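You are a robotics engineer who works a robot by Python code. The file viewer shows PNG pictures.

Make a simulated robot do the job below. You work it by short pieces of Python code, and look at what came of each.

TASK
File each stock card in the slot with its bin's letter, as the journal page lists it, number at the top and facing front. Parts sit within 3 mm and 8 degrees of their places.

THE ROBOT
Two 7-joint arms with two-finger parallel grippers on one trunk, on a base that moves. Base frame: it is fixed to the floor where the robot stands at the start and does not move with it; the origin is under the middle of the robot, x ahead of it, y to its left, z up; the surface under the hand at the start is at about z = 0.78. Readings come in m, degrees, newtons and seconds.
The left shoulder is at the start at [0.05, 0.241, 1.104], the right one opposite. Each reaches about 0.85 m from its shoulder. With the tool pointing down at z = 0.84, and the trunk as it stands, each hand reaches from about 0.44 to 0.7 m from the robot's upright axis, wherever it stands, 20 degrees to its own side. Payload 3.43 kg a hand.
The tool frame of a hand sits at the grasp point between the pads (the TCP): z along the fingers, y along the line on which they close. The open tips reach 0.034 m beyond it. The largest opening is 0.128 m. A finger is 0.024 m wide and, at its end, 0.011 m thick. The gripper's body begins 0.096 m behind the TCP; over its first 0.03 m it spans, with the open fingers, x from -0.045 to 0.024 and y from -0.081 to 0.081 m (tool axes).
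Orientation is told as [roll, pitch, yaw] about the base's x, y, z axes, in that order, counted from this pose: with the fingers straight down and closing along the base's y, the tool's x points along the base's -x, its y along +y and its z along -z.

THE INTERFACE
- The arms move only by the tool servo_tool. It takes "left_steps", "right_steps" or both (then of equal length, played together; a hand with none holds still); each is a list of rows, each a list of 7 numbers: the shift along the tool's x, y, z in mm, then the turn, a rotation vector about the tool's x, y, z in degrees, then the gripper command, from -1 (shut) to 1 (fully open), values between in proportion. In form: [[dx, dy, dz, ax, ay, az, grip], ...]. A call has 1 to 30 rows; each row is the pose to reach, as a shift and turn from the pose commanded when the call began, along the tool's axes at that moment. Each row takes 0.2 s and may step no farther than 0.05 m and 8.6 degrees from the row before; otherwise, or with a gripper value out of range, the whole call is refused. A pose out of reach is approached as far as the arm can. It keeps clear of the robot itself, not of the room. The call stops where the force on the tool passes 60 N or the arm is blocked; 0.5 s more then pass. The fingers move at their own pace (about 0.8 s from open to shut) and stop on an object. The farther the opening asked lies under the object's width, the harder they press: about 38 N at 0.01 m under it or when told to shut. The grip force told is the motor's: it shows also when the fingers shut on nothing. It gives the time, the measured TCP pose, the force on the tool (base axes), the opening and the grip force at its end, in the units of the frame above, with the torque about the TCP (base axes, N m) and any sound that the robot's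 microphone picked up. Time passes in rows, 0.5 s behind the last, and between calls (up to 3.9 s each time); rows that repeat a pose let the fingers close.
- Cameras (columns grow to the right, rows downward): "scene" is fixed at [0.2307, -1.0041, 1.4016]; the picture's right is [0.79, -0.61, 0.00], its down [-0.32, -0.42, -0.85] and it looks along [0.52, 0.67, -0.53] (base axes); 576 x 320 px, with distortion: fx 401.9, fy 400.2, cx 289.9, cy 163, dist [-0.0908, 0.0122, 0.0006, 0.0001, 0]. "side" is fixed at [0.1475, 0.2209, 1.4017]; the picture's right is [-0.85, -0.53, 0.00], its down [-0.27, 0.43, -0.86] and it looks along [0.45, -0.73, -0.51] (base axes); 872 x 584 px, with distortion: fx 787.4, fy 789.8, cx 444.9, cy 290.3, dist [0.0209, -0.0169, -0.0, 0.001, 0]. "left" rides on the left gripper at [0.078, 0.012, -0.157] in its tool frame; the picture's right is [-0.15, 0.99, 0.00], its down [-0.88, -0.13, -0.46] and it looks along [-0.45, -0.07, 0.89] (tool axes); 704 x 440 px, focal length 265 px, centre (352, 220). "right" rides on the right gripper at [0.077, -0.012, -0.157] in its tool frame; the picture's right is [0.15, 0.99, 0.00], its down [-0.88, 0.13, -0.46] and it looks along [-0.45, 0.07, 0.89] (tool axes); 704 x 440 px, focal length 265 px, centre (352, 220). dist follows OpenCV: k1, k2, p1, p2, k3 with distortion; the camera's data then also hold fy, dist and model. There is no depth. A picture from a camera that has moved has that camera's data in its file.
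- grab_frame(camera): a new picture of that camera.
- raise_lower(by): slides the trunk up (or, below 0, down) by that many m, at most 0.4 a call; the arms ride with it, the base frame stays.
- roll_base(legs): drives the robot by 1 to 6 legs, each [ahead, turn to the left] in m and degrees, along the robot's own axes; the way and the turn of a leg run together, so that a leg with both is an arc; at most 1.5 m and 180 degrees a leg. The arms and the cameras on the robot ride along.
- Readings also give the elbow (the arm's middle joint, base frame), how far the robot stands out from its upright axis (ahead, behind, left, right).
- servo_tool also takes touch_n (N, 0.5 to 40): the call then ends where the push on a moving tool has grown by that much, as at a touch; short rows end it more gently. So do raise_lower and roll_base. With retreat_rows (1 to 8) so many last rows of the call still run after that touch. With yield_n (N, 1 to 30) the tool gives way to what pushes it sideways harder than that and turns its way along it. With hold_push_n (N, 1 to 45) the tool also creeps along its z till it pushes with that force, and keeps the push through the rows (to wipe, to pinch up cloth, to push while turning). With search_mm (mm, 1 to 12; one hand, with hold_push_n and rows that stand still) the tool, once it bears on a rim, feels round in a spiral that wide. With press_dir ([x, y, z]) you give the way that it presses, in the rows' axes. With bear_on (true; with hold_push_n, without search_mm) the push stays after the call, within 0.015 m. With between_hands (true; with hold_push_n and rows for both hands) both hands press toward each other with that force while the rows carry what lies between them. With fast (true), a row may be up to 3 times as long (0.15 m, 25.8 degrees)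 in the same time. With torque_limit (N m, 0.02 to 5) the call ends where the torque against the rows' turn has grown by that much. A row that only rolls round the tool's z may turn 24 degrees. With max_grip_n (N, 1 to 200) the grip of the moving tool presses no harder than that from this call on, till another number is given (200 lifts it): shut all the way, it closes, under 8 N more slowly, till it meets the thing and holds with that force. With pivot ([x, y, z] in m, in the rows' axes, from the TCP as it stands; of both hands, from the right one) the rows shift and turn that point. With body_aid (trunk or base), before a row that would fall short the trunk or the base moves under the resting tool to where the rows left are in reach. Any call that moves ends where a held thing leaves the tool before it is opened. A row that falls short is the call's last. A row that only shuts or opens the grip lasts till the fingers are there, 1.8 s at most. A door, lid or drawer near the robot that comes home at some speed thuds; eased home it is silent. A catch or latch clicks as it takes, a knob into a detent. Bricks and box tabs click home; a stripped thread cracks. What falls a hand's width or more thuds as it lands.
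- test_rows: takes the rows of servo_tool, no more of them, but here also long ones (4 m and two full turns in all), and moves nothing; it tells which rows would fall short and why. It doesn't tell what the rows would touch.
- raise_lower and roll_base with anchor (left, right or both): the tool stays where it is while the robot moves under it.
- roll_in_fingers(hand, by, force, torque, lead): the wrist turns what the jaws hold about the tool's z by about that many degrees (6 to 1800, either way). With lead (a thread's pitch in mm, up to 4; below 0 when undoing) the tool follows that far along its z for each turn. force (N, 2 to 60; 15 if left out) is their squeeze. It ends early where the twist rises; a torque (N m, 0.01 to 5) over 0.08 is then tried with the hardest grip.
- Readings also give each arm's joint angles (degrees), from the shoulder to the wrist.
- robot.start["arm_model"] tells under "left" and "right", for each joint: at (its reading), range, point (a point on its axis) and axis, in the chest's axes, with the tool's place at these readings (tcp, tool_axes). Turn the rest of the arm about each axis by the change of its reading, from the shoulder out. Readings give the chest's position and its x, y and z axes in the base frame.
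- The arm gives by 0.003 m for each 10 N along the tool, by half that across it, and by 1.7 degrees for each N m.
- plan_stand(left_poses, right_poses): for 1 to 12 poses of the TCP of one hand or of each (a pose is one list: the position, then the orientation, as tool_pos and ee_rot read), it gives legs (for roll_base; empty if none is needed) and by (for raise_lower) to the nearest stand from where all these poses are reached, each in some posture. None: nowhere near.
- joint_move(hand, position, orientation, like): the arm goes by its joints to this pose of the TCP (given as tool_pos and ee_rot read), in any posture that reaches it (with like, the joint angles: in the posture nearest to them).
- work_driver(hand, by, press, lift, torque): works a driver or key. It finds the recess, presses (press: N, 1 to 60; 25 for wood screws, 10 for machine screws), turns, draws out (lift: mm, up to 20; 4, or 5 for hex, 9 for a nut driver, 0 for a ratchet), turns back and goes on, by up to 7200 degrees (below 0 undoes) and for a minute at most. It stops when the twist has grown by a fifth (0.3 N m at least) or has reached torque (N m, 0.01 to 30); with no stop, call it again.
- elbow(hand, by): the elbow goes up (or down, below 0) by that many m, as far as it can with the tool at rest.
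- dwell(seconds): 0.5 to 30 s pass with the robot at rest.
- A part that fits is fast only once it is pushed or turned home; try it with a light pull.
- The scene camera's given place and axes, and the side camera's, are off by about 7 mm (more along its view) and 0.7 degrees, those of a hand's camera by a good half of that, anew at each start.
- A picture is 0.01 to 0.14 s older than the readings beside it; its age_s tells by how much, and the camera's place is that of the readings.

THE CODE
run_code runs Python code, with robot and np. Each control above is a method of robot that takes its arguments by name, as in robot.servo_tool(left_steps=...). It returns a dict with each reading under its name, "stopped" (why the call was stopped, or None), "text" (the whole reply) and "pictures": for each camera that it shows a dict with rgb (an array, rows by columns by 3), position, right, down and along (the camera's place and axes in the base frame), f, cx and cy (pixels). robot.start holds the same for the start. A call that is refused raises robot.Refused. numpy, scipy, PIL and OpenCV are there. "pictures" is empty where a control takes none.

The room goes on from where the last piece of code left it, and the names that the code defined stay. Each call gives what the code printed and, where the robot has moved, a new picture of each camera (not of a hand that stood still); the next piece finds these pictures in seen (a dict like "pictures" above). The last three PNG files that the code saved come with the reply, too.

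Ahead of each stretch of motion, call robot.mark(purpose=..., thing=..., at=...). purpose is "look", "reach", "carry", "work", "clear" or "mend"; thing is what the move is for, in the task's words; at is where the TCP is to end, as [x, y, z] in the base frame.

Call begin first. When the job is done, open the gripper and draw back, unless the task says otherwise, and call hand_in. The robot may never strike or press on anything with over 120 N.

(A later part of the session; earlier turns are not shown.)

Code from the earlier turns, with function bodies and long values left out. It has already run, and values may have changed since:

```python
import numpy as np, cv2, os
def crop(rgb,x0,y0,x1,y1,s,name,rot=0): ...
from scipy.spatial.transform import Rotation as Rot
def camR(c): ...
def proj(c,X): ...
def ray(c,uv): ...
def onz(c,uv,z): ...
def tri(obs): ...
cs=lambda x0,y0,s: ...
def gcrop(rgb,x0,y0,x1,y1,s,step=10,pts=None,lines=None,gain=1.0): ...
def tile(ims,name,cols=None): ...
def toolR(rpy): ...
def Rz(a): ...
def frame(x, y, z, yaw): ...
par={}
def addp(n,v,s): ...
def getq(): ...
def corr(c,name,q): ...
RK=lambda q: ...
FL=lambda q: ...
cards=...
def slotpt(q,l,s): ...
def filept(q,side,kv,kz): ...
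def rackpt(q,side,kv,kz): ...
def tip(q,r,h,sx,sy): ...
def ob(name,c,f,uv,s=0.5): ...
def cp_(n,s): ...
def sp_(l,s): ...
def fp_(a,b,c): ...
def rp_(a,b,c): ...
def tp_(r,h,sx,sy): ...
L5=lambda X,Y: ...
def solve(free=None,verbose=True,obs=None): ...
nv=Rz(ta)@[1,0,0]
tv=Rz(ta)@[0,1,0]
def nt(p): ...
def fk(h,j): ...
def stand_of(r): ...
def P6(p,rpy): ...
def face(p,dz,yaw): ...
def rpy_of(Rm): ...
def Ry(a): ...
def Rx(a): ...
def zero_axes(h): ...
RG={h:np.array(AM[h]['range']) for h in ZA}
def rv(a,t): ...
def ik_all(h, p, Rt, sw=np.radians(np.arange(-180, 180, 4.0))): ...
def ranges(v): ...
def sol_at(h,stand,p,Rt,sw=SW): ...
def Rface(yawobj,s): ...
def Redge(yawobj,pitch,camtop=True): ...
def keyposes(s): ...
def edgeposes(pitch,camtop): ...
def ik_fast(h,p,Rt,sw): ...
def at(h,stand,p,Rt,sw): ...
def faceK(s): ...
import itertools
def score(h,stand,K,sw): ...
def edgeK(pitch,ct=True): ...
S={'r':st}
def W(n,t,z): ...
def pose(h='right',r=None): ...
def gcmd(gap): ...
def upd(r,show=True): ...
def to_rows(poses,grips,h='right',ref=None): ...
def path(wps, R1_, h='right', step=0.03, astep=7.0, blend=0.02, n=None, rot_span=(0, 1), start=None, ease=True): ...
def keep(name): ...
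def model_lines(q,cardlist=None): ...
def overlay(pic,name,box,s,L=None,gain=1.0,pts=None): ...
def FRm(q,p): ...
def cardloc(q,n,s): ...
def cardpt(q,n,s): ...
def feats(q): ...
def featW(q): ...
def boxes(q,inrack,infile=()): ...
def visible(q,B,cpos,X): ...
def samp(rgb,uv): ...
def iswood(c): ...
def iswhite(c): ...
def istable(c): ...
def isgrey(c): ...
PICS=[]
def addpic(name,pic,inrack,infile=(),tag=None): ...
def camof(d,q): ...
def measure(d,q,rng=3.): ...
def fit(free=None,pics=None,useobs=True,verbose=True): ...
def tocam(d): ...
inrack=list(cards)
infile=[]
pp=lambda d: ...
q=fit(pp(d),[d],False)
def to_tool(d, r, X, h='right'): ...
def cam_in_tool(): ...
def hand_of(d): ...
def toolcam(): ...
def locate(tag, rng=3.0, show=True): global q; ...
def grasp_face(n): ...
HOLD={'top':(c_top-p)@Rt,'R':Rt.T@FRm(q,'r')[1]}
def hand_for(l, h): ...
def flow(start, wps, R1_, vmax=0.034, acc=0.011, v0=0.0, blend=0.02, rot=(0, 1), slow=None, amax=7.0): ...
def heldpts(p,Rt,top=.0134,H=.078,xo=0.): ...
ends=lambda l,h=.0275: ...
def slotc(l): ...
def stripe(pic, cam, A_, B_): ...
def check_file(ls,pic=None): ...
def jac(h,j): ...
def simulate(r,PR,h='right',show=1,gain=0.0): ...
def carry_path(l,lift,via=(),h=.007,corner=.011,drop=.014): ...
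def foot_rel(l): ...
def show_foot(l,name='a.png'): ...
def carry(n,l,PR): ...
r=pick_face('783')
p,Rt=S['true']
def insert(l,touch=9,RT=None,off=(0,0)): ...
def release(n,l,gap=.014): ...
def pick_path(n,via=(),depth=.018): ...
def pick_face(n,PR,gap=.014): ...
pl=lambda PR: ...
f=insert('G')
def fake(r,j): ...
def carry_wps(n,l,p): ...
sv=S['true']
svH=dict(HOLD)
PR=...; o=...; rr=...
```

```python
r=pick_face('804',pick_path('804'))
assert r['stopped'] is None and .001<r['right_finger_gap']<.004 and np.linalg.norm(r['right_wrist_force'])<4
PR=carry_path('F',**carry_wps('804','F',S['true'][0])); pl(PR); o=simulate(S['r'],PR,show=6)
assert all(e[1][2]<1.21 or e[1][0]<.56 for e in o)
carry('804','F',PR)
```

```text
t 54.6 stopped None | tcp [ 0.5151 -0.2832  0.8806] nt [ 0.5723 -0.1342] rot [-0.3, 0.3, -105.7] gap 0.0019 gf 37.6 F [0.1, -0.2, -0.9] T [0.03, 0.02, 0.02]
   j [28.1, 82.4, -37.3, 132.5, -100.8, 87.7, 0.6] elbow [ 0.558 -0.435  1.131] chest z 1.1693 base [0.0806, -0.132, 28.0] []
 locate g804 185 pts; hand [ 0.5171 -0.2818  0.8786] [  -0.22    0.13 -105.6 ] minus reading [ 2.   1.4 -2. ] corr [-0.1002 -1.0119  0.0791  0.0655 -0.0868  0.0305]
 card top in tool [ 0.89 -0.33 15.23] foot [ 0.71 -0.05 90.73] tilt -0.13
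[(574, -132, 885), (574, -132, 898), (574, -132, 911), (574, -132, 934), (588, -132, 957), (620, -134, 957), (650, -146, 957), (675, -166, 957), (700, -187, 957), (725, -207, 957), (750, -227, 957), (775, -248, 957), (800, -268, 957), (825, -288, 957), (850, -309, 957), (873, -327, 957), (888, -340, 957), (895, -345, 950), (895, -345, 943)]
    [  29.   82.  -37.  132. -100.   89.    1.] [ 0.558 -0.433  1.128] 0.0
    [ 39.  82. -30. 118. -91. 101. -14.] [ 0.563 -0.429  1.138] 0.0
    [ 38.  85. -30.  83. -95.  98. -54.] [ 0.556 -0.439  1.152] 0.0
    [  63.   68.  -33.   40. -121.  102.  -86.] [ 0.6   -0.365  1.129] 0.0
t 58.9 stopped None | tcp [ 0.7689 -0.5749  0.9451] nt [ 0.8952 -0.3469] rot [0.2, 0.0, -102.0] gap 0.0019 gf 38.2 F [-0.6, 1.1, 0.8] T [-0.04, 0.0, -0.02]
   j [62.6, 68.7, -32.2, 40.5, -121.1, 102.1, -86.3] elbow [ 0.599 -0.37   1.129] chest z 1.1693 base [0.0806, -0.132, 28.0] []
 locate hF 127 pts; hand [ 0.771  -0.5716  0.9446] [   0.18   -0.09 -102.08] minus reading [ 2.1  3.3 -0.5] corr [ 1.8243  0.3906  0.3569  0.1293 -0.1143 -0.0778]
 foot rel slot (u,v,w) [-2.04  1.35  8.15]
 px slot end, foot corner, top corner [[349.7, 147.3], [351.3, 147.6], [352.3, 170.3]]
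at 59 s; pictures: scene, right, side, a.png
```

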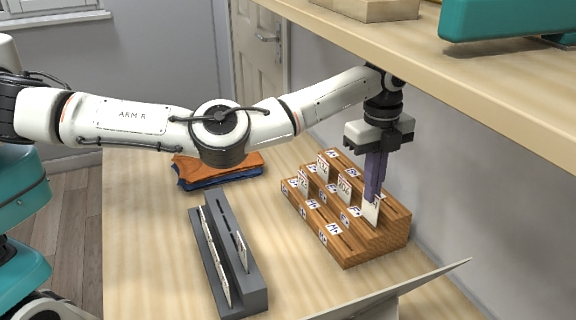

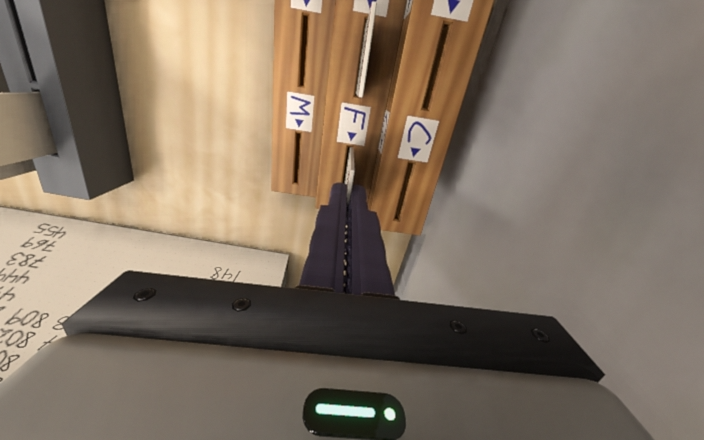

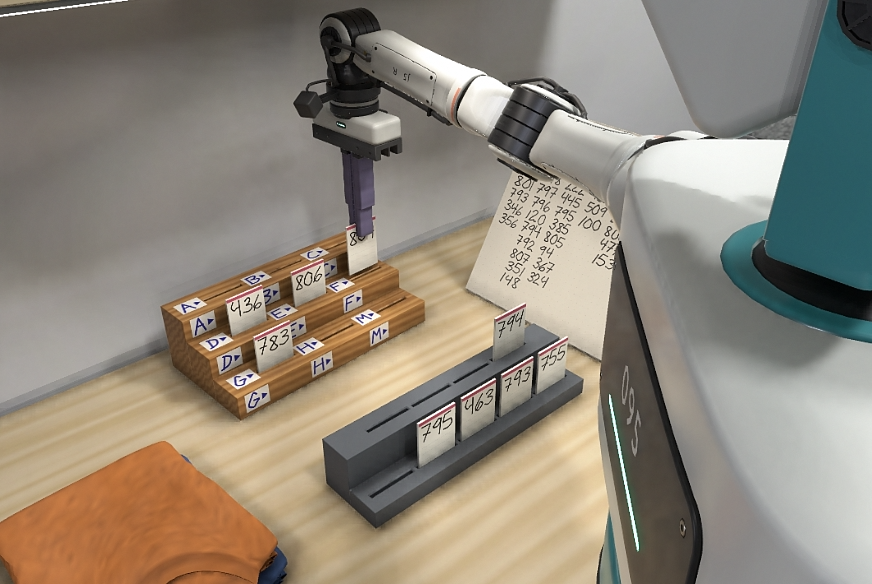

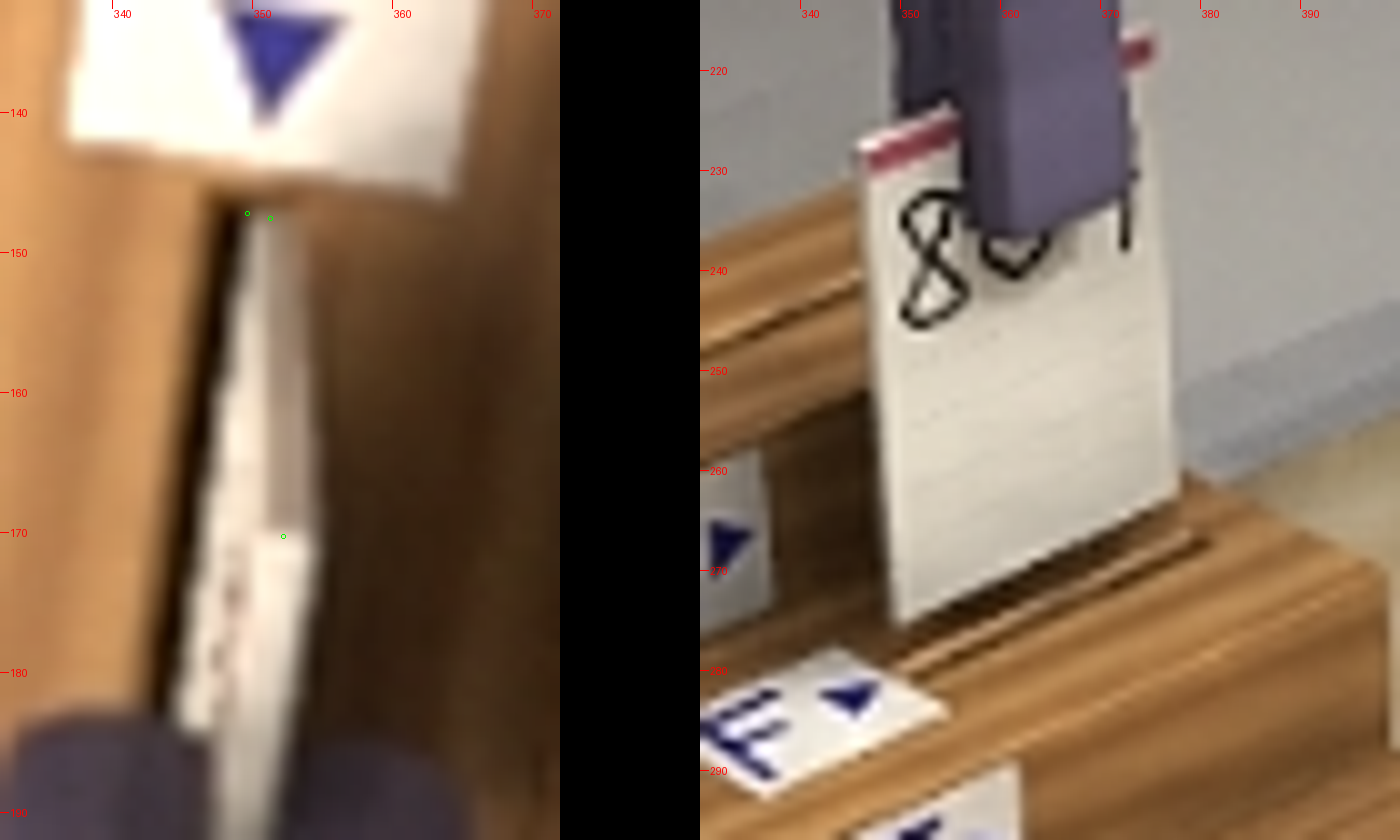

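```python
f=insert('F')
assert f[2]<-22.3
release('804','F'); check_file(['F'])
def swivel_to(r,dz,h='right'):
    j=np.array(r[h+'_joint angles'],float); p0,R0_,e0,_=fk(h,j)
    for it in range(400):
        J=jac(h,j); nvv=np.linalg.svd(J)[2][-1]; dzv=fk(h,j+nvv*.1)[2][2]-fk(h,j)[2][2]; rem=e0[2]+dz-fk(h,j)[2][2]
        if abs(rem)<.001: break
        j2=j+nvv*np.sign(dzv*rem)*.5; pf,Rf_,_,_=fk(h,j2); j2+=np.degrees(np.linalg.pinv(jac(h,j2))@np.r_[p0-pf,Rot.from_matrix(R0_@Rf_.T).as_rotvec()])
        if (j2<RG[h][:,0]+2).any() or (j2>RG[h][:,1]-2).any(): break
        j=j2
    return j
sv=S['true'];svH=dict(HOLD); HOLD['foot']=np.array([0,0,.0915])
for dz in [0,.03,.05]:
    print('dz',dz); S['true']=sv; rr=fake(S['r'],swivel_to(S['r'],dz)); print(rr['right_joint angles'].round())
    for n,l in [('463','M'),('755','H')]:
        PR=pick_path(n); o=simulate(rr,PR,show=0); rr=fake(rr,o[-1][0]); S['true']=PR[-1]; print(' pick',n,o[-1][0].round(),o[-1][1].round(3),'max err',max(e[2] for e in o).round(4))
        PR=carry_path(l,**carry_wps(n,l,PR[-1][0])); o=simulate(rr,PR,show=0); JJ=np.array([e[0] for e in o]);E=np.array([e[1] for e in o]); print(' carry min',JJ.min(0).round(),'max',JJ.max(0).round(),'end',JJ[-1].round(),E[-1].round(3),'elbow z',E[:,2].min().round(3),E[:,2].max().round(3)); rr=fake(rr,o[-1][0]); S['true']=(PR[-1][0]+[0,0,.01],PR[-1][1])
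S['true']=sv;HOLD.update(svH)
```

```text
t 61.4 stopped None | tcp [ 0.7667 -0.5762  0.9133] nt [ 0.8934 -0.3488] rot [0.1, 0.2, -102.1] gap 0.0019 gf 38.1 F [-0.6, 0.6, 4.0] T [0.03, 0.02, -0.01]
   j [56.4, 69.0, -31.5, 40.8, -117.6, 97.8, -85.8] elbow [ 0.595 -0.371  1.116] chest z 1.1694 base [0.0806, -0.132, 28.0] []
 locate iF27 116 pts; hand [ 0.7689 -0.5736  0.913 ] [   0.27    0.21 -102.05] minus reading [ 2.2  2.6 -0.3] corr [ 0.3693 -0.8557 -0.6199 -0.0407 -0.1539 -0.0566]
 foot rel slot (u,v,w) [ -0.12  -0.17 -23.53]
t 63.7 stopped None | tcp [ 0.7677 -0.5774  0.9522] nt [ 0.8947 -0.3497] rot [0.1, 0.1, -102.1] gap 0.014 gf 0.0 F [-0.6, -0.7, 0.3] T [-0.02, 0.02, 0.0]
   j [63.6, 69.2, -33.0, 40.5, -120.9, 102.7, -86.5] elbow [ 0.602 -0.369  1.131] chest z 1.1693 base [0.0806, -0.132, 28.0] []
 locate cF 128 pts; hand [ 0.7696 -0.5741  0.9505] [   0.19    0.06 -102.09] minus reading [ 1.9  3.3 -1.7] corr [ 2.248   0.0099 -0.4807  0.0752 -0.1227 -0.0451]
 slot F stripe vs 52 mm top [-3.42, -3.36]
 rack 795 [-3.99, -3.97]
 rack 463 [-3.96, -3.97]
 rack 793 [-3.91, -3.83]
dz 0
[  64.   69.  -33.   40. -121.  103.  -86.]
 pick 463 [ 30. 118. -59. 137. -91.  55. -20.] [ 0.472 -0.483  1.288] max err 0.0
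 carry min [ 26.  85. -58.  65. -96.  55. -72.] max [ 36. 125. -26. 138. -74.  93. -21.] end [ 29.  85. -26.  65. -95.  91. -72.] [ 0.555 -0.441  1.147] elbow z 1.147 1.312
 pick 755 [ 33. 135. -81. 129. -77.  40. -55.] [ 0.402 -0.486  1.341] max err 0.0
 carry min [-40. 111. -80.  72. -76.  41. -64.] max [ 39. 145.  10. 136. -60.  71. -38.] end [-40. 114.  10.  72. -60.  67. -63.] [ 0.584 -0.375  1.257] elbow z 1.257 1.372
dz 0.03
[  81.   74.  -69.   41. -101.   96.  -84.]
 pick 463 [ 67. 113. -86. 137. -97.  72. -21.] [ 0.453 -0.518  1.21 ] max err 0.0
 carry min [ 68.  87. -85.  65. -95.  73. -72.] max [ 73. 116. -71. 138. -83.  91. -22.] end [ 70.  87. -72.  65. -90.  87. -72.] [ 0.555 -0.441  1.164] elbow z 1.164 1.211
 pick 755 [ 70. 134. -95. 129. -91.  66. -51.] [ 0.347 -0.543  1.237] max err 0.0
 carry min [ 60.  78. -93.  72. -97.  67. -58.] max [ 70. 139. -58. 136. -78.  95. -29.] end [ 62.  78. -59.  72. -96.  92. -58.] [ 0.579 -0.406  1.142] elbow z 1.142 1.251
dz 0.05
[ 97.  74. -97.  40. -88.  91. -83.]
 pick 463 [  94.  114. -106.  137. -100.   83.  -23.] [ 0.441 -0.526  1.155] max err 0.0
 carry min [  95.   87. -105.   65.  -99.   84.  -72.] max [100. 115. -92. 138. -88.  98. -23.] end [ 95.  87. -99.  65. -88.  86. -72.] [ 0.555 -0.441  1.169] elbow z 1.15 1.17
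 pick 755 [  96.  137. -103.  129.  -99.   85.  -53.] [ 0.323 -0.551  1.144] max err 0.0
 carry min [  87.   80. -102.   72.  -98.   86.  -58.] max [ 95. 137. -83. 136. -84. 100. -27.] end [ 87.  80. -90.  72. -90.  87. -58.] [ 0.58  -0.407  1.166] elbow z 1.145 1.17
at 64 s; pictures: scene, right, side
```

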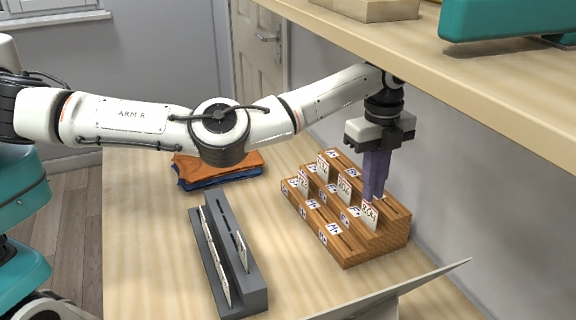

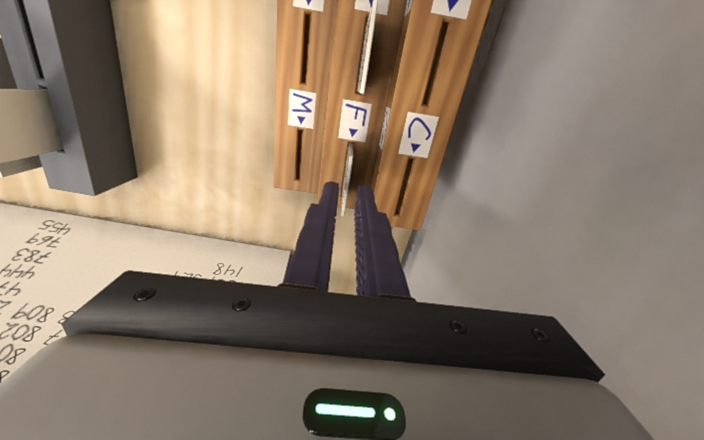

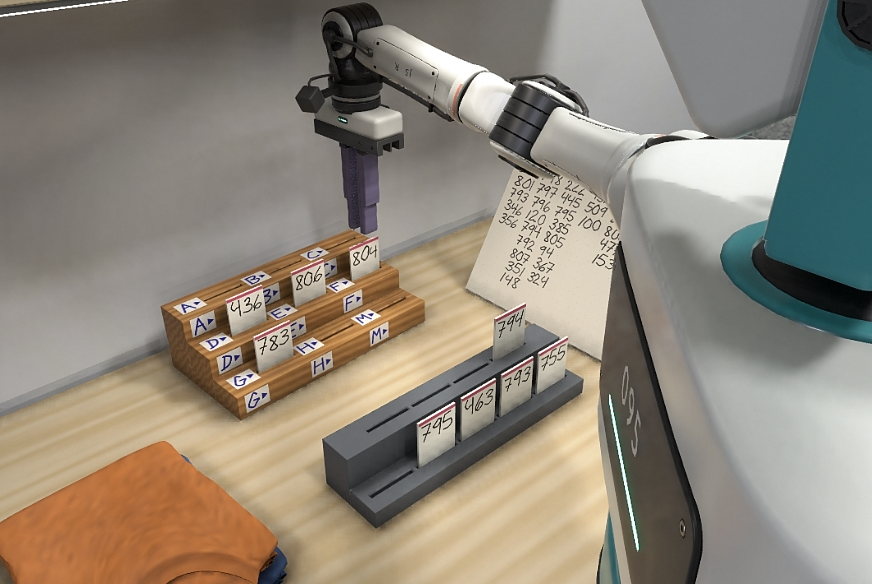

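```python
robot.mark(purpose='reach',thing='stock card 463',at=(cardpt(q,'463',0)+[0,0,.016]).round(3).tolist())
upd(robot.elbow(hand='right',by=0.04)); locate('eF')
PR=pick_path('463'); o=simulate(S['r'],PR,show=6)
assert max(e[2] for e in o)<.001 and min(e[1][2] for e in o)>1.12
r=pick_face('463',PR)
assert r['stopped'] is None and .001<r['right_finger_gap']<.004 and np.linalg.norm(r['right_wrist_force'])<4
PR=carry_path('M',**carry_wps('463','M',S['true'][0])); pl(PR); o=simulate(S['r'],PR,show=6)
assert all(e[1][2]<1.21 or e[1][0]<.56 for e in o)
carry('463','M',PR)
```

```text
t 65.6 stopped None | tcp [ 0.7677 -0.5766  0.9516] nt [ 0.8945 -0.3489] rot [0.1, 0.2, -102.1] gap 0.014 gf 0.0 F [-0.4, -0.1, 0.6] T [0.04, -0.04, 0.01]
   j [75.0, 73.2, -61.6, 40.5, -103.4, 95.7, -84.1] elbow [ 0.596 -0.377  1.164] chest z 1.1793 base [0.0807, -0.132, 28.0] []
 locate eF 128 pts; hand [ 0.77  -0.574  0.951] [   0.18    0.15 -102.13] minus reading [ 2.3  2.6 -0.6] corr [ 1.6518 -0.4349 -1.6999 -0.0187 -0.1267  0.0438]
    [  74.   75.  -61.   44. -102.   96.  -82.] [ 0.592 -0.385  1.161] 0.0
    [ 61. 106. -70. 108. -85.  80. -44.] [ 0.488 -0.498  1.217] 0.0
    [ 59. 114. -78. 137. -93.  70. -21.] [ 0.452 -0.515  1.239] 0.0
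    [ 58. 112. -81. 136. -97.  67. -20.] [ 0.461 -0.511  1.236] 0.0
t 69.7 stopped None | tcp [ 0.4795 -0.4051  0.881 ] nt [ 0.5708 -0.2612] rot [-0.2, -0.2, -105.4] gap 0.0018 gf 37.8 F [1.9, -0.4, 0.1] T [-0.05, -0.12, -0.03]
   j [58.2, 113.4, -80.6, 136.7, -96.3, 67.6, -20.6] elbow [ 0.457 -0.514  1.238] chest z 1.1766 base [0.0807, -0.132, 28.0] []
 locate g463 192 pts; hand [ 0.4821 -0.4049  0.8799] [  -0.1    -0.29 -105.57] minus reading [ 2.6  0.2 -1.1] corr [ 1.984   0.2372  0.7424  0.0836 -0.0528 -0.0613]
 card top in tool [ 0.99  0.6  16.58] foot [ 1.37  0.73 92.08] tilt 0.29
[(573, -260, 887), (573, -260, 899), (573, -260, 912), (573, -260, 934), (586, -260, 958), (618, -260, 958), (650, -262, 958), (681, -271, 955), (709, -285, 952), (738, -299, 949), (767, -313, 945), (795, -327, 942), (822, -340, 939), (838, -347, 933), (841, -349, 922), (842, -349, 915)]
    [ 59. 114. -80. 137. -96.  69. -20.] [ 0.458 -0.513  1.235] 0.0
    [ 63. 109. -66. 122. -84.  84. -33.] [ 0.477 -0.505  1.222] 0.0
    [ 62.  91. -63.  74. -89.  89. -67.] [ 0.544 -0.456  1.179] 0.0
    [ 61.  88. -64.  66. -90.  87. -72.] [ 0.556 -0.442  1.169] 0.0
t 73.4 stopped None | tcp [ 0.7148 -0.5658  0.9165] nt [ 0.8406 -0.3527] rot [-0.1, 0.2, -102.0] gap 0.0018 gf 37.9 F [0.1, -0.2, -0.1] T [0.03, 0.01, 0.01]
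   j [56.8, 87.6, -59.2, 65.7, -90.0, 87.3, -72.1] elbow [ 0.552 -0.441  1.167] chest z 1.1747 base [0.0806, -0.132, 28.0] []
 locate hM 167 pts; hand [ 0.7166 -0.5619  0.9151] [   0.01    0.12 -101.95] minus reading [ 1.8  3.9 -1.4] corr [ 0.8977 -0.7983 -0.5979  0.0174 -0.1807 -0.0002]
 foot rel slot (u,v,w) [-1.05 -0.16  7.29]
 px slot end, foot corner, top corner [[351.6, 145.7], [351.4, 146.6], [352.3, 169.6]]
at 73 s; pictures: scene, right, side, a.png
```

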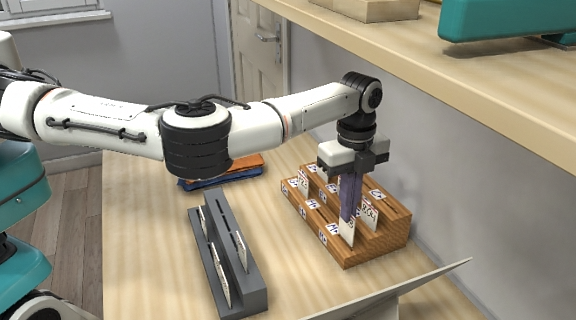

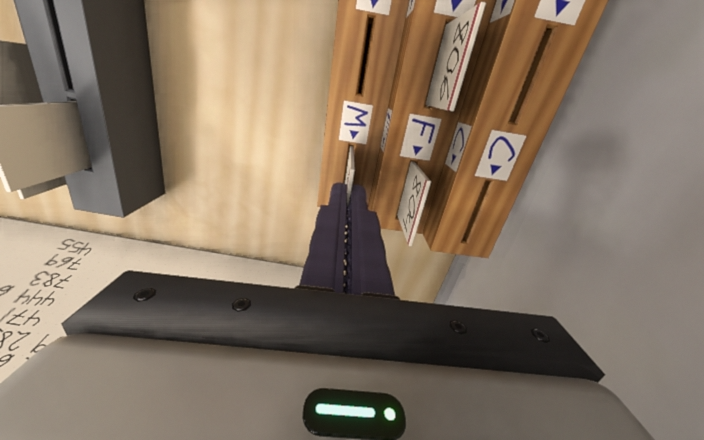

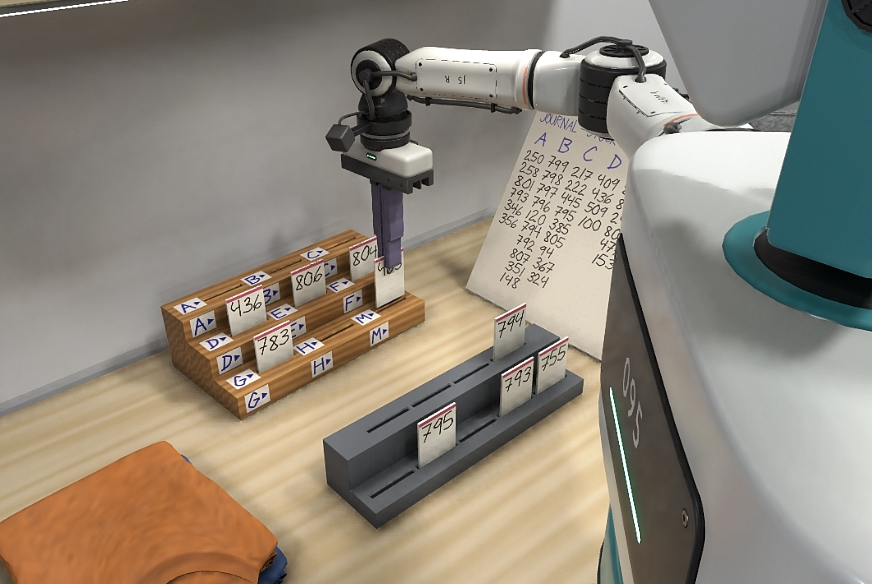

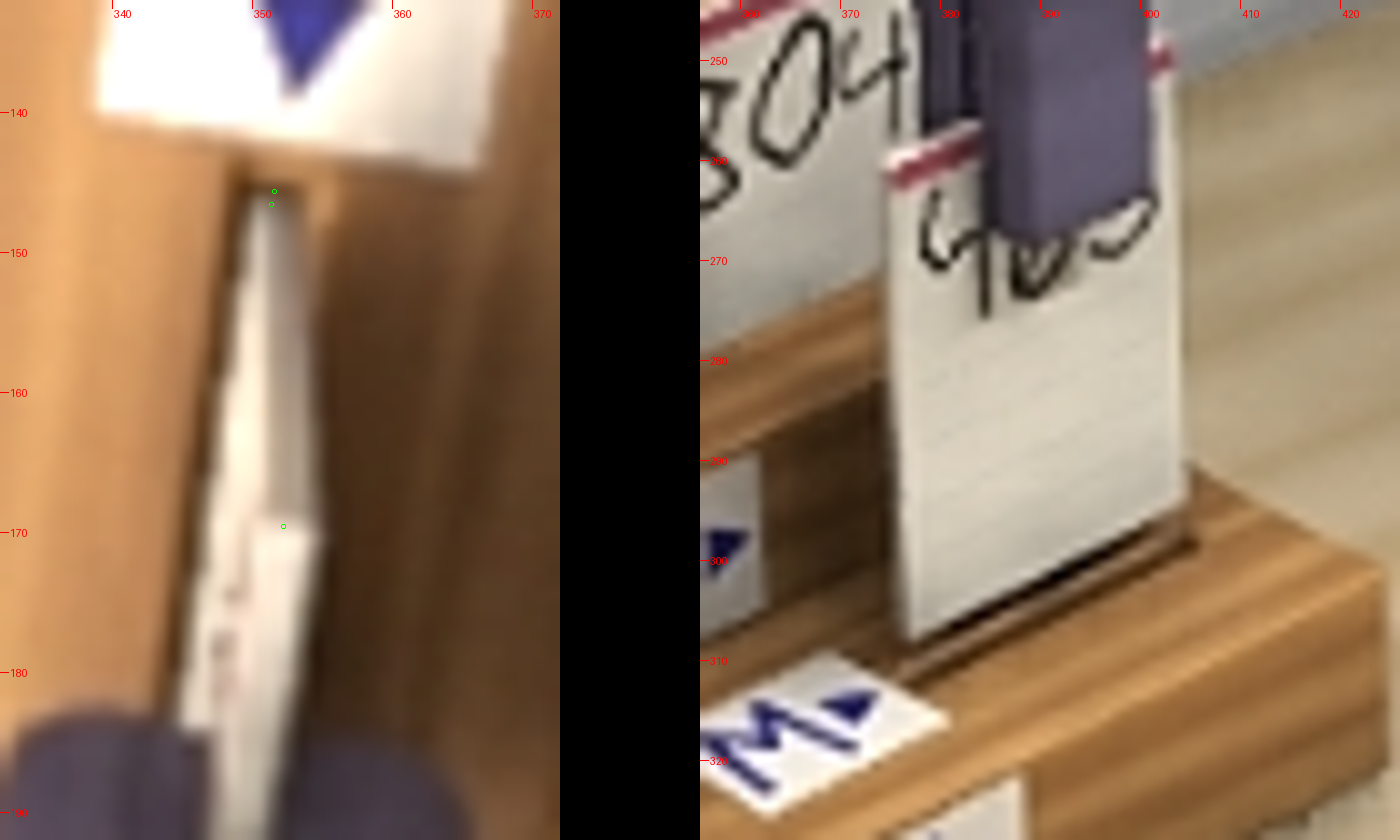

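```python
f=insert('M')
assert f[2]<-22.3
release('463','M'); check_file(['M'])
g=cardpt(q,'755',0)+[0,0,.016]
PR=flow(S['true'],[g+nv*.12+[0,0,.08],g+[0,0,.08],g],Rface(q['ra'],-1),vmax=.04,blend=[0,.05,.018,0],rot=(0,.7),slow=(0,1,.09,.018)); pl(PR); o=simulate(S['r'],PR,show=3)
sv=S['true'];S['true']=PR[-1]
PC=carry_path('H',**carry_wps('755','H',PR[-1][0]));pl(PC); _=simulate(fake(S['r'],o[-1][0]),PC,show=2); S['true']=sv
```

```text
t 75.8 stopped None | tcp [ 0.7155 -0.5641  0.8847] nt [ 0.8408 -0.3509] rot [0.0, 0.0, -102.0] gap 0.0018 gf 38.2 F [-1.2, 0.1, 5.1] T [-0.19, 0.14, -0.01]
   j [53.4, 86.7, -61.2, 64.6, -88.5, 82.2, -72.4] elbow [ 0.555 -0.44   1.161] chest z 1.1749 base [0.0806, -0.132, 28.0] []
 locate iM32 154 pts; hand [ 0.7167 -0.5627  0.8846] [   0.05   -0.14 -102.1 ] minus reading [ 1.2  1.4 -0.1] corr [ 0.6044 -0.3984 -1.654   0.0239 -0.1429 -0.0879]
 foot rel slot (u,v,w) [  0.12   0.13 -23.23]
t 78.5 stopped None | tcp [ 0.7157 -0.5634  0.922 ] nt [ 0.8408 -0.3502] rot [-0.4, 0.2, -102.0] gap 0.0136 gf 0.2 F [-0.1, 0.7, -0.1] T [0.02, 0.01, -0.01]
   j [56.9, 87.2, -57.8, 65.1, -90.7, 88.9, -72.3] elbow [ 0.555 -0.443  1.168] chest z 1.1747 base [0.0806, -0.132, 28.0] []
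 locate cM 173 pts; hand [ 0.7171 -0.5621  0.9208] [  -0.29    0.05 -102.04] minus reading [ 1.4  1.3 -1.2] corr [ 1.2269  0.3785  0.7473  0.0777 -0.2288 -0.0194]
 slot M stripe vs 52 mm top [-3.16, -3.09]
 rack 795 [-4.89, -4.89]
 rack 793 [-4.56, -4.55]
 rack 755 [-4.39, -4.34]
[(835, -350, 922), (819, -354, 927), (794, -361, 933), (760, -370, 942), (724, -379, 951), (687, -385, 957), (649, -387, 959), (616, -387, 959), (592, -387, 959), (577, -387, 953), (574, -387, 936), (574, -387, 919), (574, -387, 902), (574, -387, 886), (574, -387, 879)]
    [ 56.  89. -58.  68. -90.  88. -71.] [ 0.552 -0.448  1.171] 0.0
    [ 54. 106. -65.  90. -80.  81. -64.] [ 0.491 -0.496  1.223] 0.0
    [ 58. 128. -73. 115. -76.  74. -58.] [ 0.394 -0.527  1.272] 0.0
    [ 61. 139. -78. 130. -78.  70. -56.] [ 0.332 -0.531  1.287] 0.0
    [ 60. 135. -88. 130. -86.  62. -53.] [ 0.351 -0.533  1.278] 0.0
    [ 60. 133. -92. 129. -89.  58. -51.] [ 0.363 -0.533  1.272] 0.0
[(574, -387, 886), (574, -387, 898), (574, -387, 912), (574, -387, 935), (574, -385, 965), (575, -355, 971), (577, -323, 971), (578, -291, 971), (594, -264, 969), (625, -260, 965), (657, -258, 960), (689, -256, 956), (721, -255, 952), (753, -253, 948), (784, -252, 944), (814, -251, 940), (831, -250, 933), (835, -250, 922), (836, -250, 915)]
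    [ 60. 134. -91. 129. -88.  59. -52.] [ 0.359 -0.533  1.274] 0.0
    [ 60. 136. -86. 130. -84.  63. -53.] [ 0.346 -0.532  1.28 ] 0.0
    [ 61. 140. -76. 130. -76.  72. -56.] [ 0.326 -0.53   1.29 ] 0.0
    [ 57. 133. -67. 135. -76.  74. -42.] [ 0.37  -0.527  1.287] 0.0
    [ 53. 120. -57. 134. -78.  77. -30.] [ 0.437 -0.514  1.267] 0.0
    [ 50. 110. -55. 120. -81.  81. -34.] [ 0.482 -0.498  1.242] 0.0
    [ 48. 100. -51. 105. -84.  86. -41.] [ 0.519 -0.477  1.209] 0.0
    [ 50.  88. -47.  89. -91.  92. -50.] [ 0.554 -0.445  1.168] 0.0
    [ 54.  78. -46.  74. -99.  96. -57.] [ 0.578 -0.41   1.141] 0.0
    [ 53.  77. -47.  72. -99.  94. -58.] [ 0.58  -0.407  1.136] 0.0
at 79 s; pictures: scene, right, side
```

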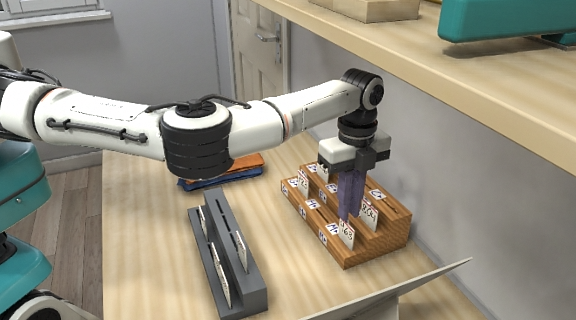

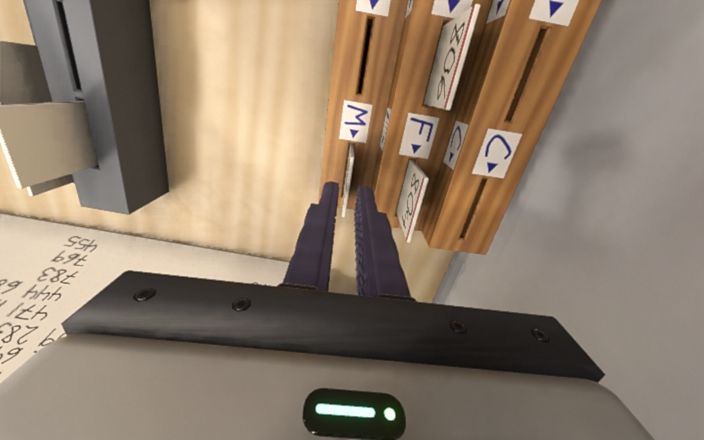

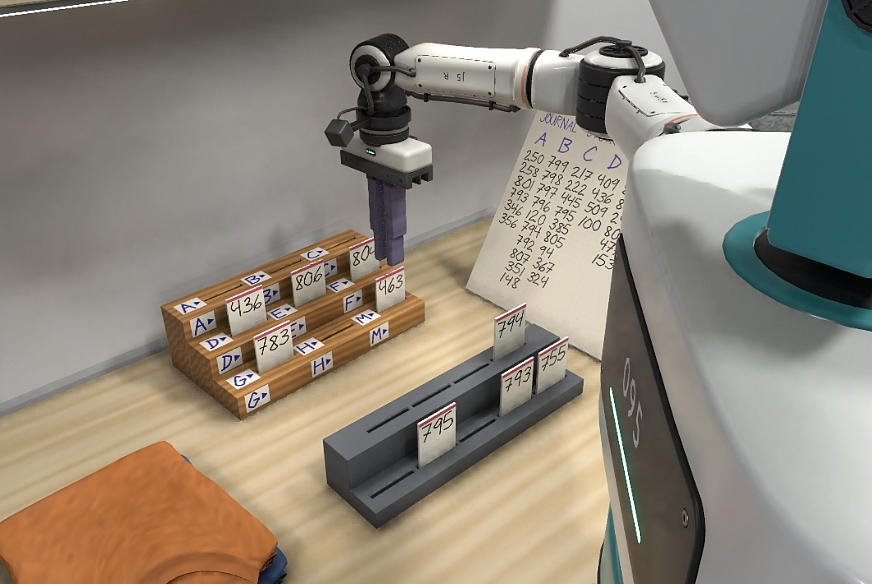

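```python
def refit_objects(show=True):
    global q
    old=getq(); ds=[addpic(n,robot.grab_frame(camera=n)['pictures'][n],inrack,infile) for n in('side','scene')]
    fr=['rx','ry','ra','fx','fy','fa']
    for it in range(2):
        ns=[measure(d,q,2.5 if it==0 else 1.5) for d in ds]; q=fit(fr,ds,False,False)
    dr=(RK(q)(.168,.044,0)-RK(old)(.168,.044,0));df=(FL(q)(.158,.08,0)-FL(old)(.158,.08,0))
    if show: print(' pts',ns,'rack moved (n,t) mm',(nt(dr)[:2]*1000).round(2),'turn',round(q['ra']-old['ra'],2),'| file',(nt(df)[:2]*1000).round(2),round(q['fa']-old['fa'],2))
    if np.linalg.norm(df)<.0005:
        for k in('fx','fy','fa'): par[k][1]=old[k]
    q=getq()
q0=dict(q); refit_objects(); check_file(infile); locate('cM2')
```

```text
pts [286, 131] rack moved (n,t) mm [-0.87 -0.06] turn 0.14 | file [0.   0.02] -0.01
 slot E stripe vs 52 mm top [-3.08, -3.01]
 slot D stripe vs 52 mm top [-3.06, -3.02]
 slot G stripe vs 52 mm top [-3.43, -3.32]
 slot F stripe vs 52 mm top [-3.41, -3.46]
 slot M stripe vs 52 mm top [-3.19, -3.07]
 rack 795 [-3.76, -3.8]
 rack 793 [-3.77, -3.79]
 rack 755 [-3.69, -3.8]
 locate cM2 173 pts; hand [ 0.7171 -0.562   0.921 ] [  -0.34    0.02 -102.07] minus reading [ 1.4  1.4 -1. ] corr [ 1.4435  0.3255  0.5407  0.1002 -0.16   -0.0217]
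at 79 s; pictures: none, as the robot has not moved
```

```python
g=cardpt(q,'755',0)+[0,0,.016]+nv*.0005
PR=flow(S['true'],[g+nv*.12+[0,0,.08],g+[0,0,.08],g],Rface(q['ra'],-1),vmax=.04,blend=[0,.05,.018,0],rot=(0,.7),slow=(0,1,.09,.018))
r=pick_face('755',PR)
assert r['stopped'] is None and .001<r['right_finger_gap']<.004 and np.linalg.norm(r['right_wrist_force'])<4
PR=carry_path('H',**carry_wps('755','H',S['true'][0])); o=simulate(S['r'],PR,show=6)
assert all(e[1][2]<1.23 or e[1][0]<.56 for e in o)
carry('755','H',PR)
```

```text
t 82.6 stopped None | tcp [ 0.4458 -0.5296  0.8792] nt [ 0.5718 -0.3902] rot [0.1, 0.2, -105.4] gap 0.0021 gf 37.6 F [0.1, -0.1, 0.3] T [0.0, 0.0, -0.02]
   j [60.5, 133.4, -92.7, 128.7, -88.9, 58.3, -51.7] elbow [ 0.359 -0.534  1.271] chest z 1.175 base [0.0806, -0.132, 28.0] []
 locate g755 70 pts; hand [ 0.4482 -0.5278  0.8788] [   0.06    0.08 -105.62] minus reading [ 2.4  1.8 -0.4] corr [ 0.9578  0.027   0.6923  0.0485 -0.0558 -0.0465]
 card top in tool [ 0.27 -0.21 15.47] foot [ 0.17 -0.29 90.97] tilt -0.08
    [ 60. 134. -91. 129. -88.  60. -52.] [ 0.358 -0.534  1.273] 0.0
    [ 58. 132. -67. 135. -76.  74. -42.] [ 0.37  -0.527  1.286] 0.0
    [ 49.  99. -52. 105. -85.  86. -41.] [ 0.518 -0.477  1.207] 0.0
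    [ 53.  77. -48.  72. -99.  93. -58.] [ 0.579 -0.405  1.136] 0.0
t 86.9 stopped None | tcp [ 0.7357 -0.465   0.9151] nt [ 0.8336 -0.25  ] rot [0.1, -0.1, -102.3] gap 0.0021 gf 38.1 F [0.4, 0.5, 0.1] T [-0.02, -0.02, -0.03]
   j [50.6, 77.1, -44.8, 72.4, -99.9, 93.6, -57.8] elbow [ 0.577 -0.405  1.131] chest z 1.1749 base [0.0806, -0.132, 28.0] []
 locate hH 232 pts; hand [ 0.7382 -0.4624  0.9133] [   0.22   -0.11 -102.3 ] minus reading [ 2.5  2.6 -1.8] corr [ 1.0931 -1.2531  0.2815 -0.0357 -0.0822  0.03  ]
 foot rel slot (u,v,w) [-1.29  0.25  6.56]
 px slot end, foot corner, top corner [[350.7, 147.5], [351.2, 148.2], [352.1, 171.1]]
at 87 s; pictures: scene, right, side, a.png
```

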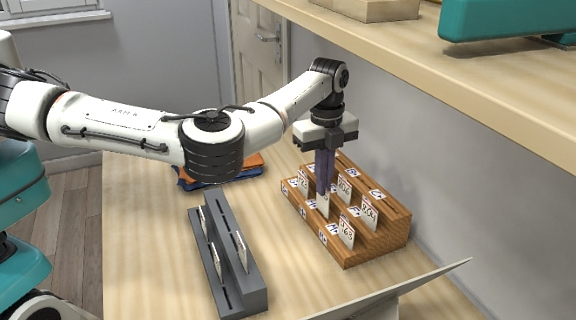

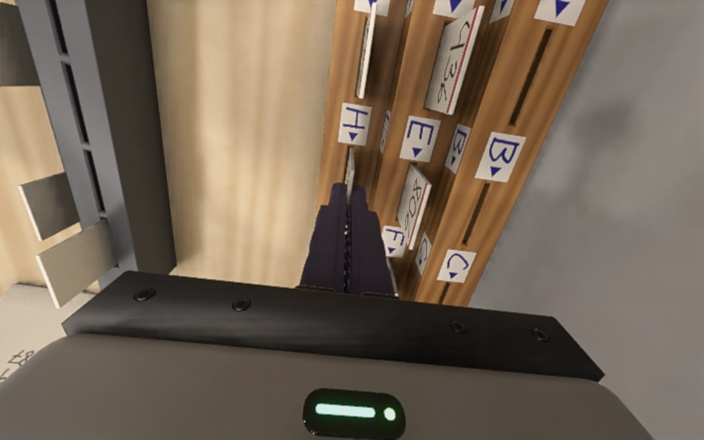

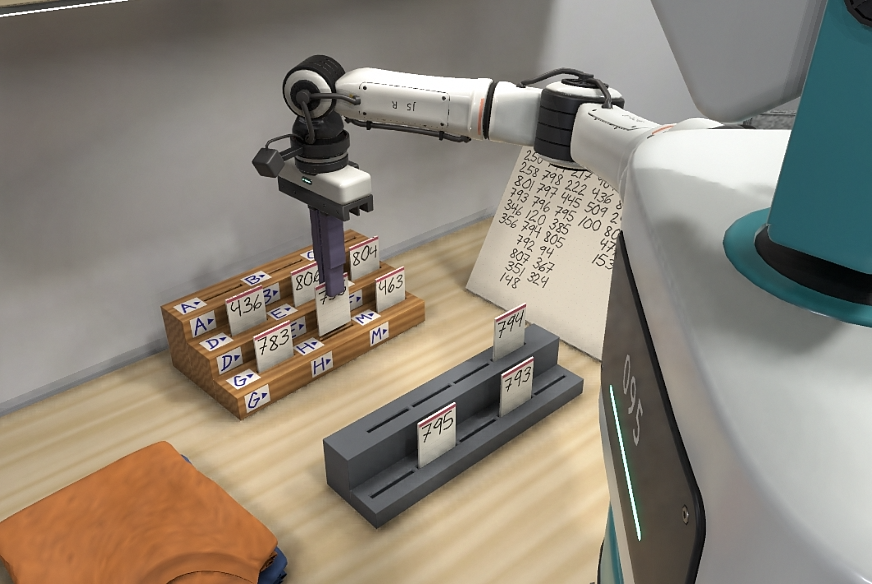

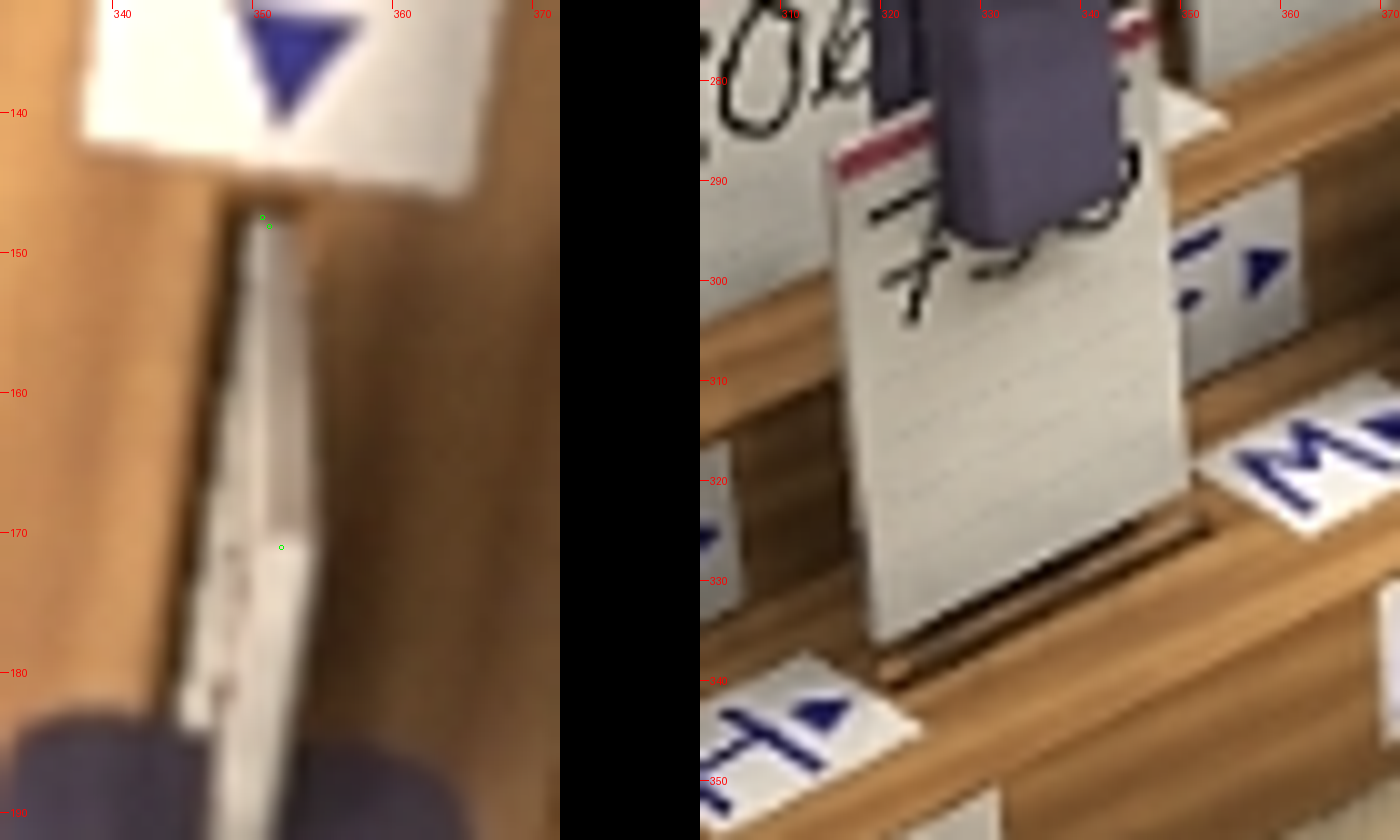

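```python
HOLD['foot'][0]+=.0004
f=insert('H')
assert f[2]<-22.3
release('755','H'); refit_objects(); pic=check_file(infile)
```

```text
t 89.3 stopped None | tcp [ 0.7361 -0.4656  0.8835] nt [ 0.8342 -0.2505] rot [-0.3, 0.1, -101.8] gap 0.0021 gf 38.1 F [-0.4, 0.6, 1.7] T [-0.04, 0.0, 0.0]
   j [47.4, 76.3, -45.8, 70.5, -99.1, 89.3, -59.4] elbow [ 0.576 -0.405  1.126] chest z 1.1749 base [0.0806, -0.132, 28.0] []
 locate iH39 184 pts; hand [ 0.738  -0.4646  0.8825] [  -0.23    0.16 -101.83] minus reading [ 1.9  1.  -1. ] corr [ 0.0385 -0.9397 -1.2215  0.0166 -0.0722  0.0342]
 foot rel slot (u,v,w) [  0.07  -0.16 -24.2 ]
t 91.1 stopped None | tcp [ 0.7348 -0.467   0.9219] nt [ 0.8333 -0.2522] rot [-0.2, 0.1, -101.8] gap 0.0137 gf 0.2 F [0.7, 0.0, 0.5] T [0.02, 0.02, 0.04]
   j [51.3, 77.4, -44.2, 72.0, -99.6, 95.0, -58.9] elbow [ 0.577 -0.409  1.136] chest z 1.1749 base [0.0806, -0.132, 28.0] []
 locate cH 228 pts; hand [ 0.7371 -0.4648  0.9214] [  -0.19    0.16 -101.82] minus reading [ 2.3  2.2 -0.5] corr [ 1.2362 -0.7499 -0.5677  0.0673 -0.083   0.0975]
 pts [256, 126] rack moved (n,t) mm [0.1  0.03] turn 0.05 | file [0.   0.03] -0.01
 slot E stripe vs 52 mm top [-3.11, -3.14]
 slot D stripe vs 52 mm top [-3.04, -2.98]
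 slot G stripe vs 52 mm top [-3.42, -3.33]
 slot F stripe vs 52 mm top [-3.5, -3.37]
 slot M stripe vs 52 mm top [-3.27, -3.1]
 slot H stripe vs 52 mm top [-3.47, -3.37]
 rack 795 [-3.68, -3.75]
 rack 793 [-3.78, -3.87]
 rack 794 [-3.54, -3.53]
at 91 s; pictures: scene, right, side
```

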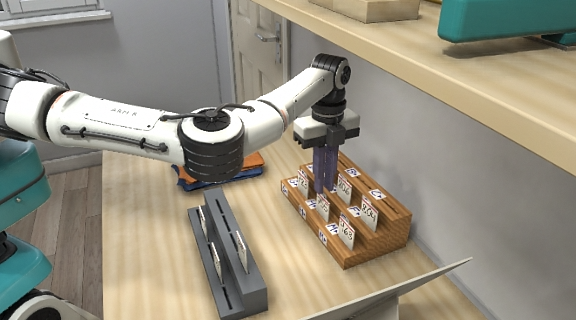

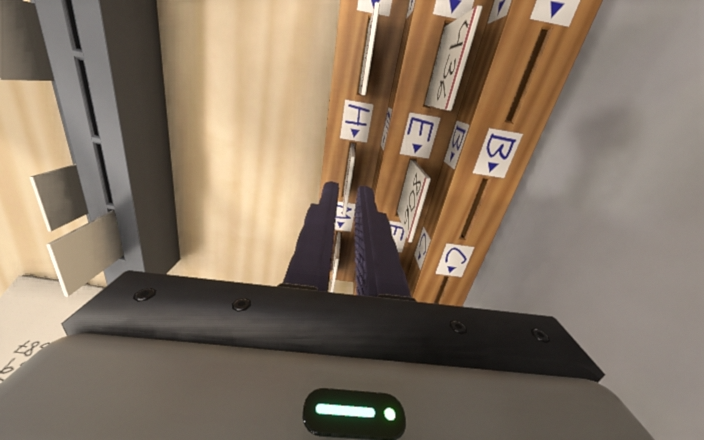

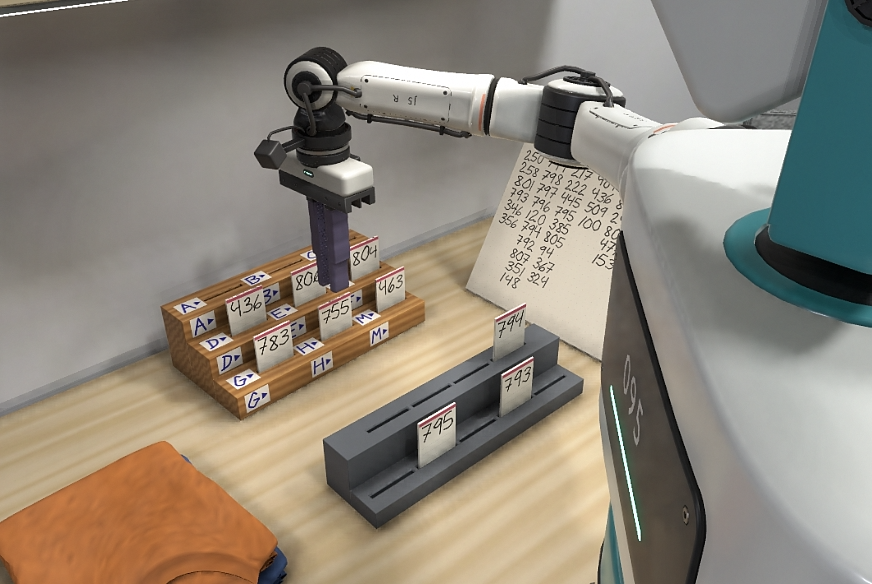

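```python
keep('six')
GD=.016; GS=.014   # grip point under the card's top; tips this far past it
def edge_pose(top,yaw,th,lean=0.):
    Rt=Redge(yaw,th-lean,True); gp=top-[0,0,GD]
    return gp-Rt[:,2]*(.034-GS),Rt
def edgeK2(th,lean):
    K=[]
    for n in ['795','793','794']:
        t_=cardpt(q,n,0); K+=[(n,*edge_pose(t_,q['ra'],th)),(n+'o',*edge_pose(t_+[0,0,.022],q['ra'],th))]
        if cards[n][0]==0: K+=[(n+'up',*edge_pose(t_+[0,0,.072]+nv*.012,q['ra'],th,lean))]
    for l in 'AC':
        t_=slotc(l)+[0,0,.052]; K+=[(l,*edge_pose(t_,q['fa'],th)),(l+'up',*edge_pose(t_+[0,0,.055],q['fa'],th))]
    return K
cp_now=np.array(S['r']['chest position']); n0,t0_,_=nt(cp_now); print(n0,t0_)
sw=np.radians(np.arange(50,141,10.))
for lean in [0,12]:
  for th in [20,25,30,35,40,45,50]:
    K=edgeK2(th,lean)[::-1]; rr=[]
    for phi,by in itertools.product(np.arange(0,46,2.),[0.071,0.10,0.122]):
        rr.append((round(float(score('right',(n0,t0_,phi,by),K,sw)),1),float(phi),by))
    print(lean,th,sorted(rr)[::-1][:4],'| no trunk:',sorted([x for x in rr if x[2]==0.071])[::-1][:1])
```

```text
0.11380883588601372 -0.10195012934896354
0 20 [(2.5, 26.0, 0.1), (2.3, 28.0, 0.122), (1.6, 26.0, 0.122), (1.3, 30.0, 0.122)] | no trunk: [(1.1, 26.0, 0.071)]
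0 25 [(2.5, 22.0, 0.122), (1.4, 20.0, 0.071), (1.3, 24.0, 0.122), (1.3, 22.0, 0.1)] | no trunk: [(1.4, 20.0, 0.071)]
0 30 [(2.1, 18.0, 0.122), (1.1, 16.0, 0.1), (1.0, 16.0, 0.071), (0.8, 20.0, 0.122)] | no trunk: [(1.0, 16.0, 0.071)]
0 35 [(2.4, 14.0, 0.122), (1.0, 12.0, 0.1), (0.9, 16.0, 0.122), (0.7, 14.0, 0.1)] | no trunk: [(0.7, 12.0, 0.071)]
0 40 [(2.6, 10.0, 0.122), (1.8, 12.0, 0.122), (1.3, 10.0, 0.1), (1.0, 8.0, 0.071)] | no trunk: [(1.0, 8.0, 0.071)]
0 45 [(3.2, 8.0, 0.122), (2.6, 6.0, 0.1), (1.8, 10.0, 0.122), (1.1, 8.0, 0.1)] | no trunk: [(0.3, 6.0, 0.071)]
0 50 [(3.9, 6.0, 0.122), (2.9, 4.0, 0.1), (2.5, 8.0, 0.122), (1.8, 2.0, 0.071)] | no trunk: [(1.8, 2.0, 0.071)]
12 20 [(3.9, 28.0, 0.122), (3.0, 30.0, 0.122), (3.0, 26.0, 0.1), (2.1, 32.0, 0.122)] | no trunk: [(1.1, 26.0, 0.071)]
12 25 [(3.5, 22.0, 0.122), (3.3, 24.0, 0.122), (2.4, 22.0, 0.1), (2.2, 26.0, 0.122)] | no trunk: [(1.4, 20.0, 0.071)]
12 30 [(4.3, 18.0, 0.122), (3.3, 20.0, 0.122), (2.3, 18.0, 0.1), (2.2, 22.0, 0.122)] | no trunk: [(1.2, 16.0, 0.071)]
12 35 [(4.0, 16.0, 0.122), (4.0, 14.0, 0.122), (2.8, 18.0, 0.122), (2.8, 14.0, 0.1)] | no trunk: [(1.5, 12.0, 0.071)]
12 40 [(5.4, 12.0, 0.122), (4.2, 14.0, 0.122), (4.0, 10.0, 0.1), (3.0, 16.0, 0.122)] | no trunk: [(2.2, 8.0, 0.071)]
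12 45 [(6.1, 10.0, 0.122), (5.0, 8.0, 0.122), (4.8, 12.0, 0.122), (4.5, 8.0, 0.1)] | no trunk: [(2.5, 6.0, 0.071)]
12 50 [(6.2, 6.0, 0.122), (5.5, 8.0, 0.122), (5.4, 6.0, 0.1), (4.2, 4.0, 0.1)] | no trunk: [(3.2, 4.0, 0.071)]
at 91 s; pictures: none, as the robot has not moved
```

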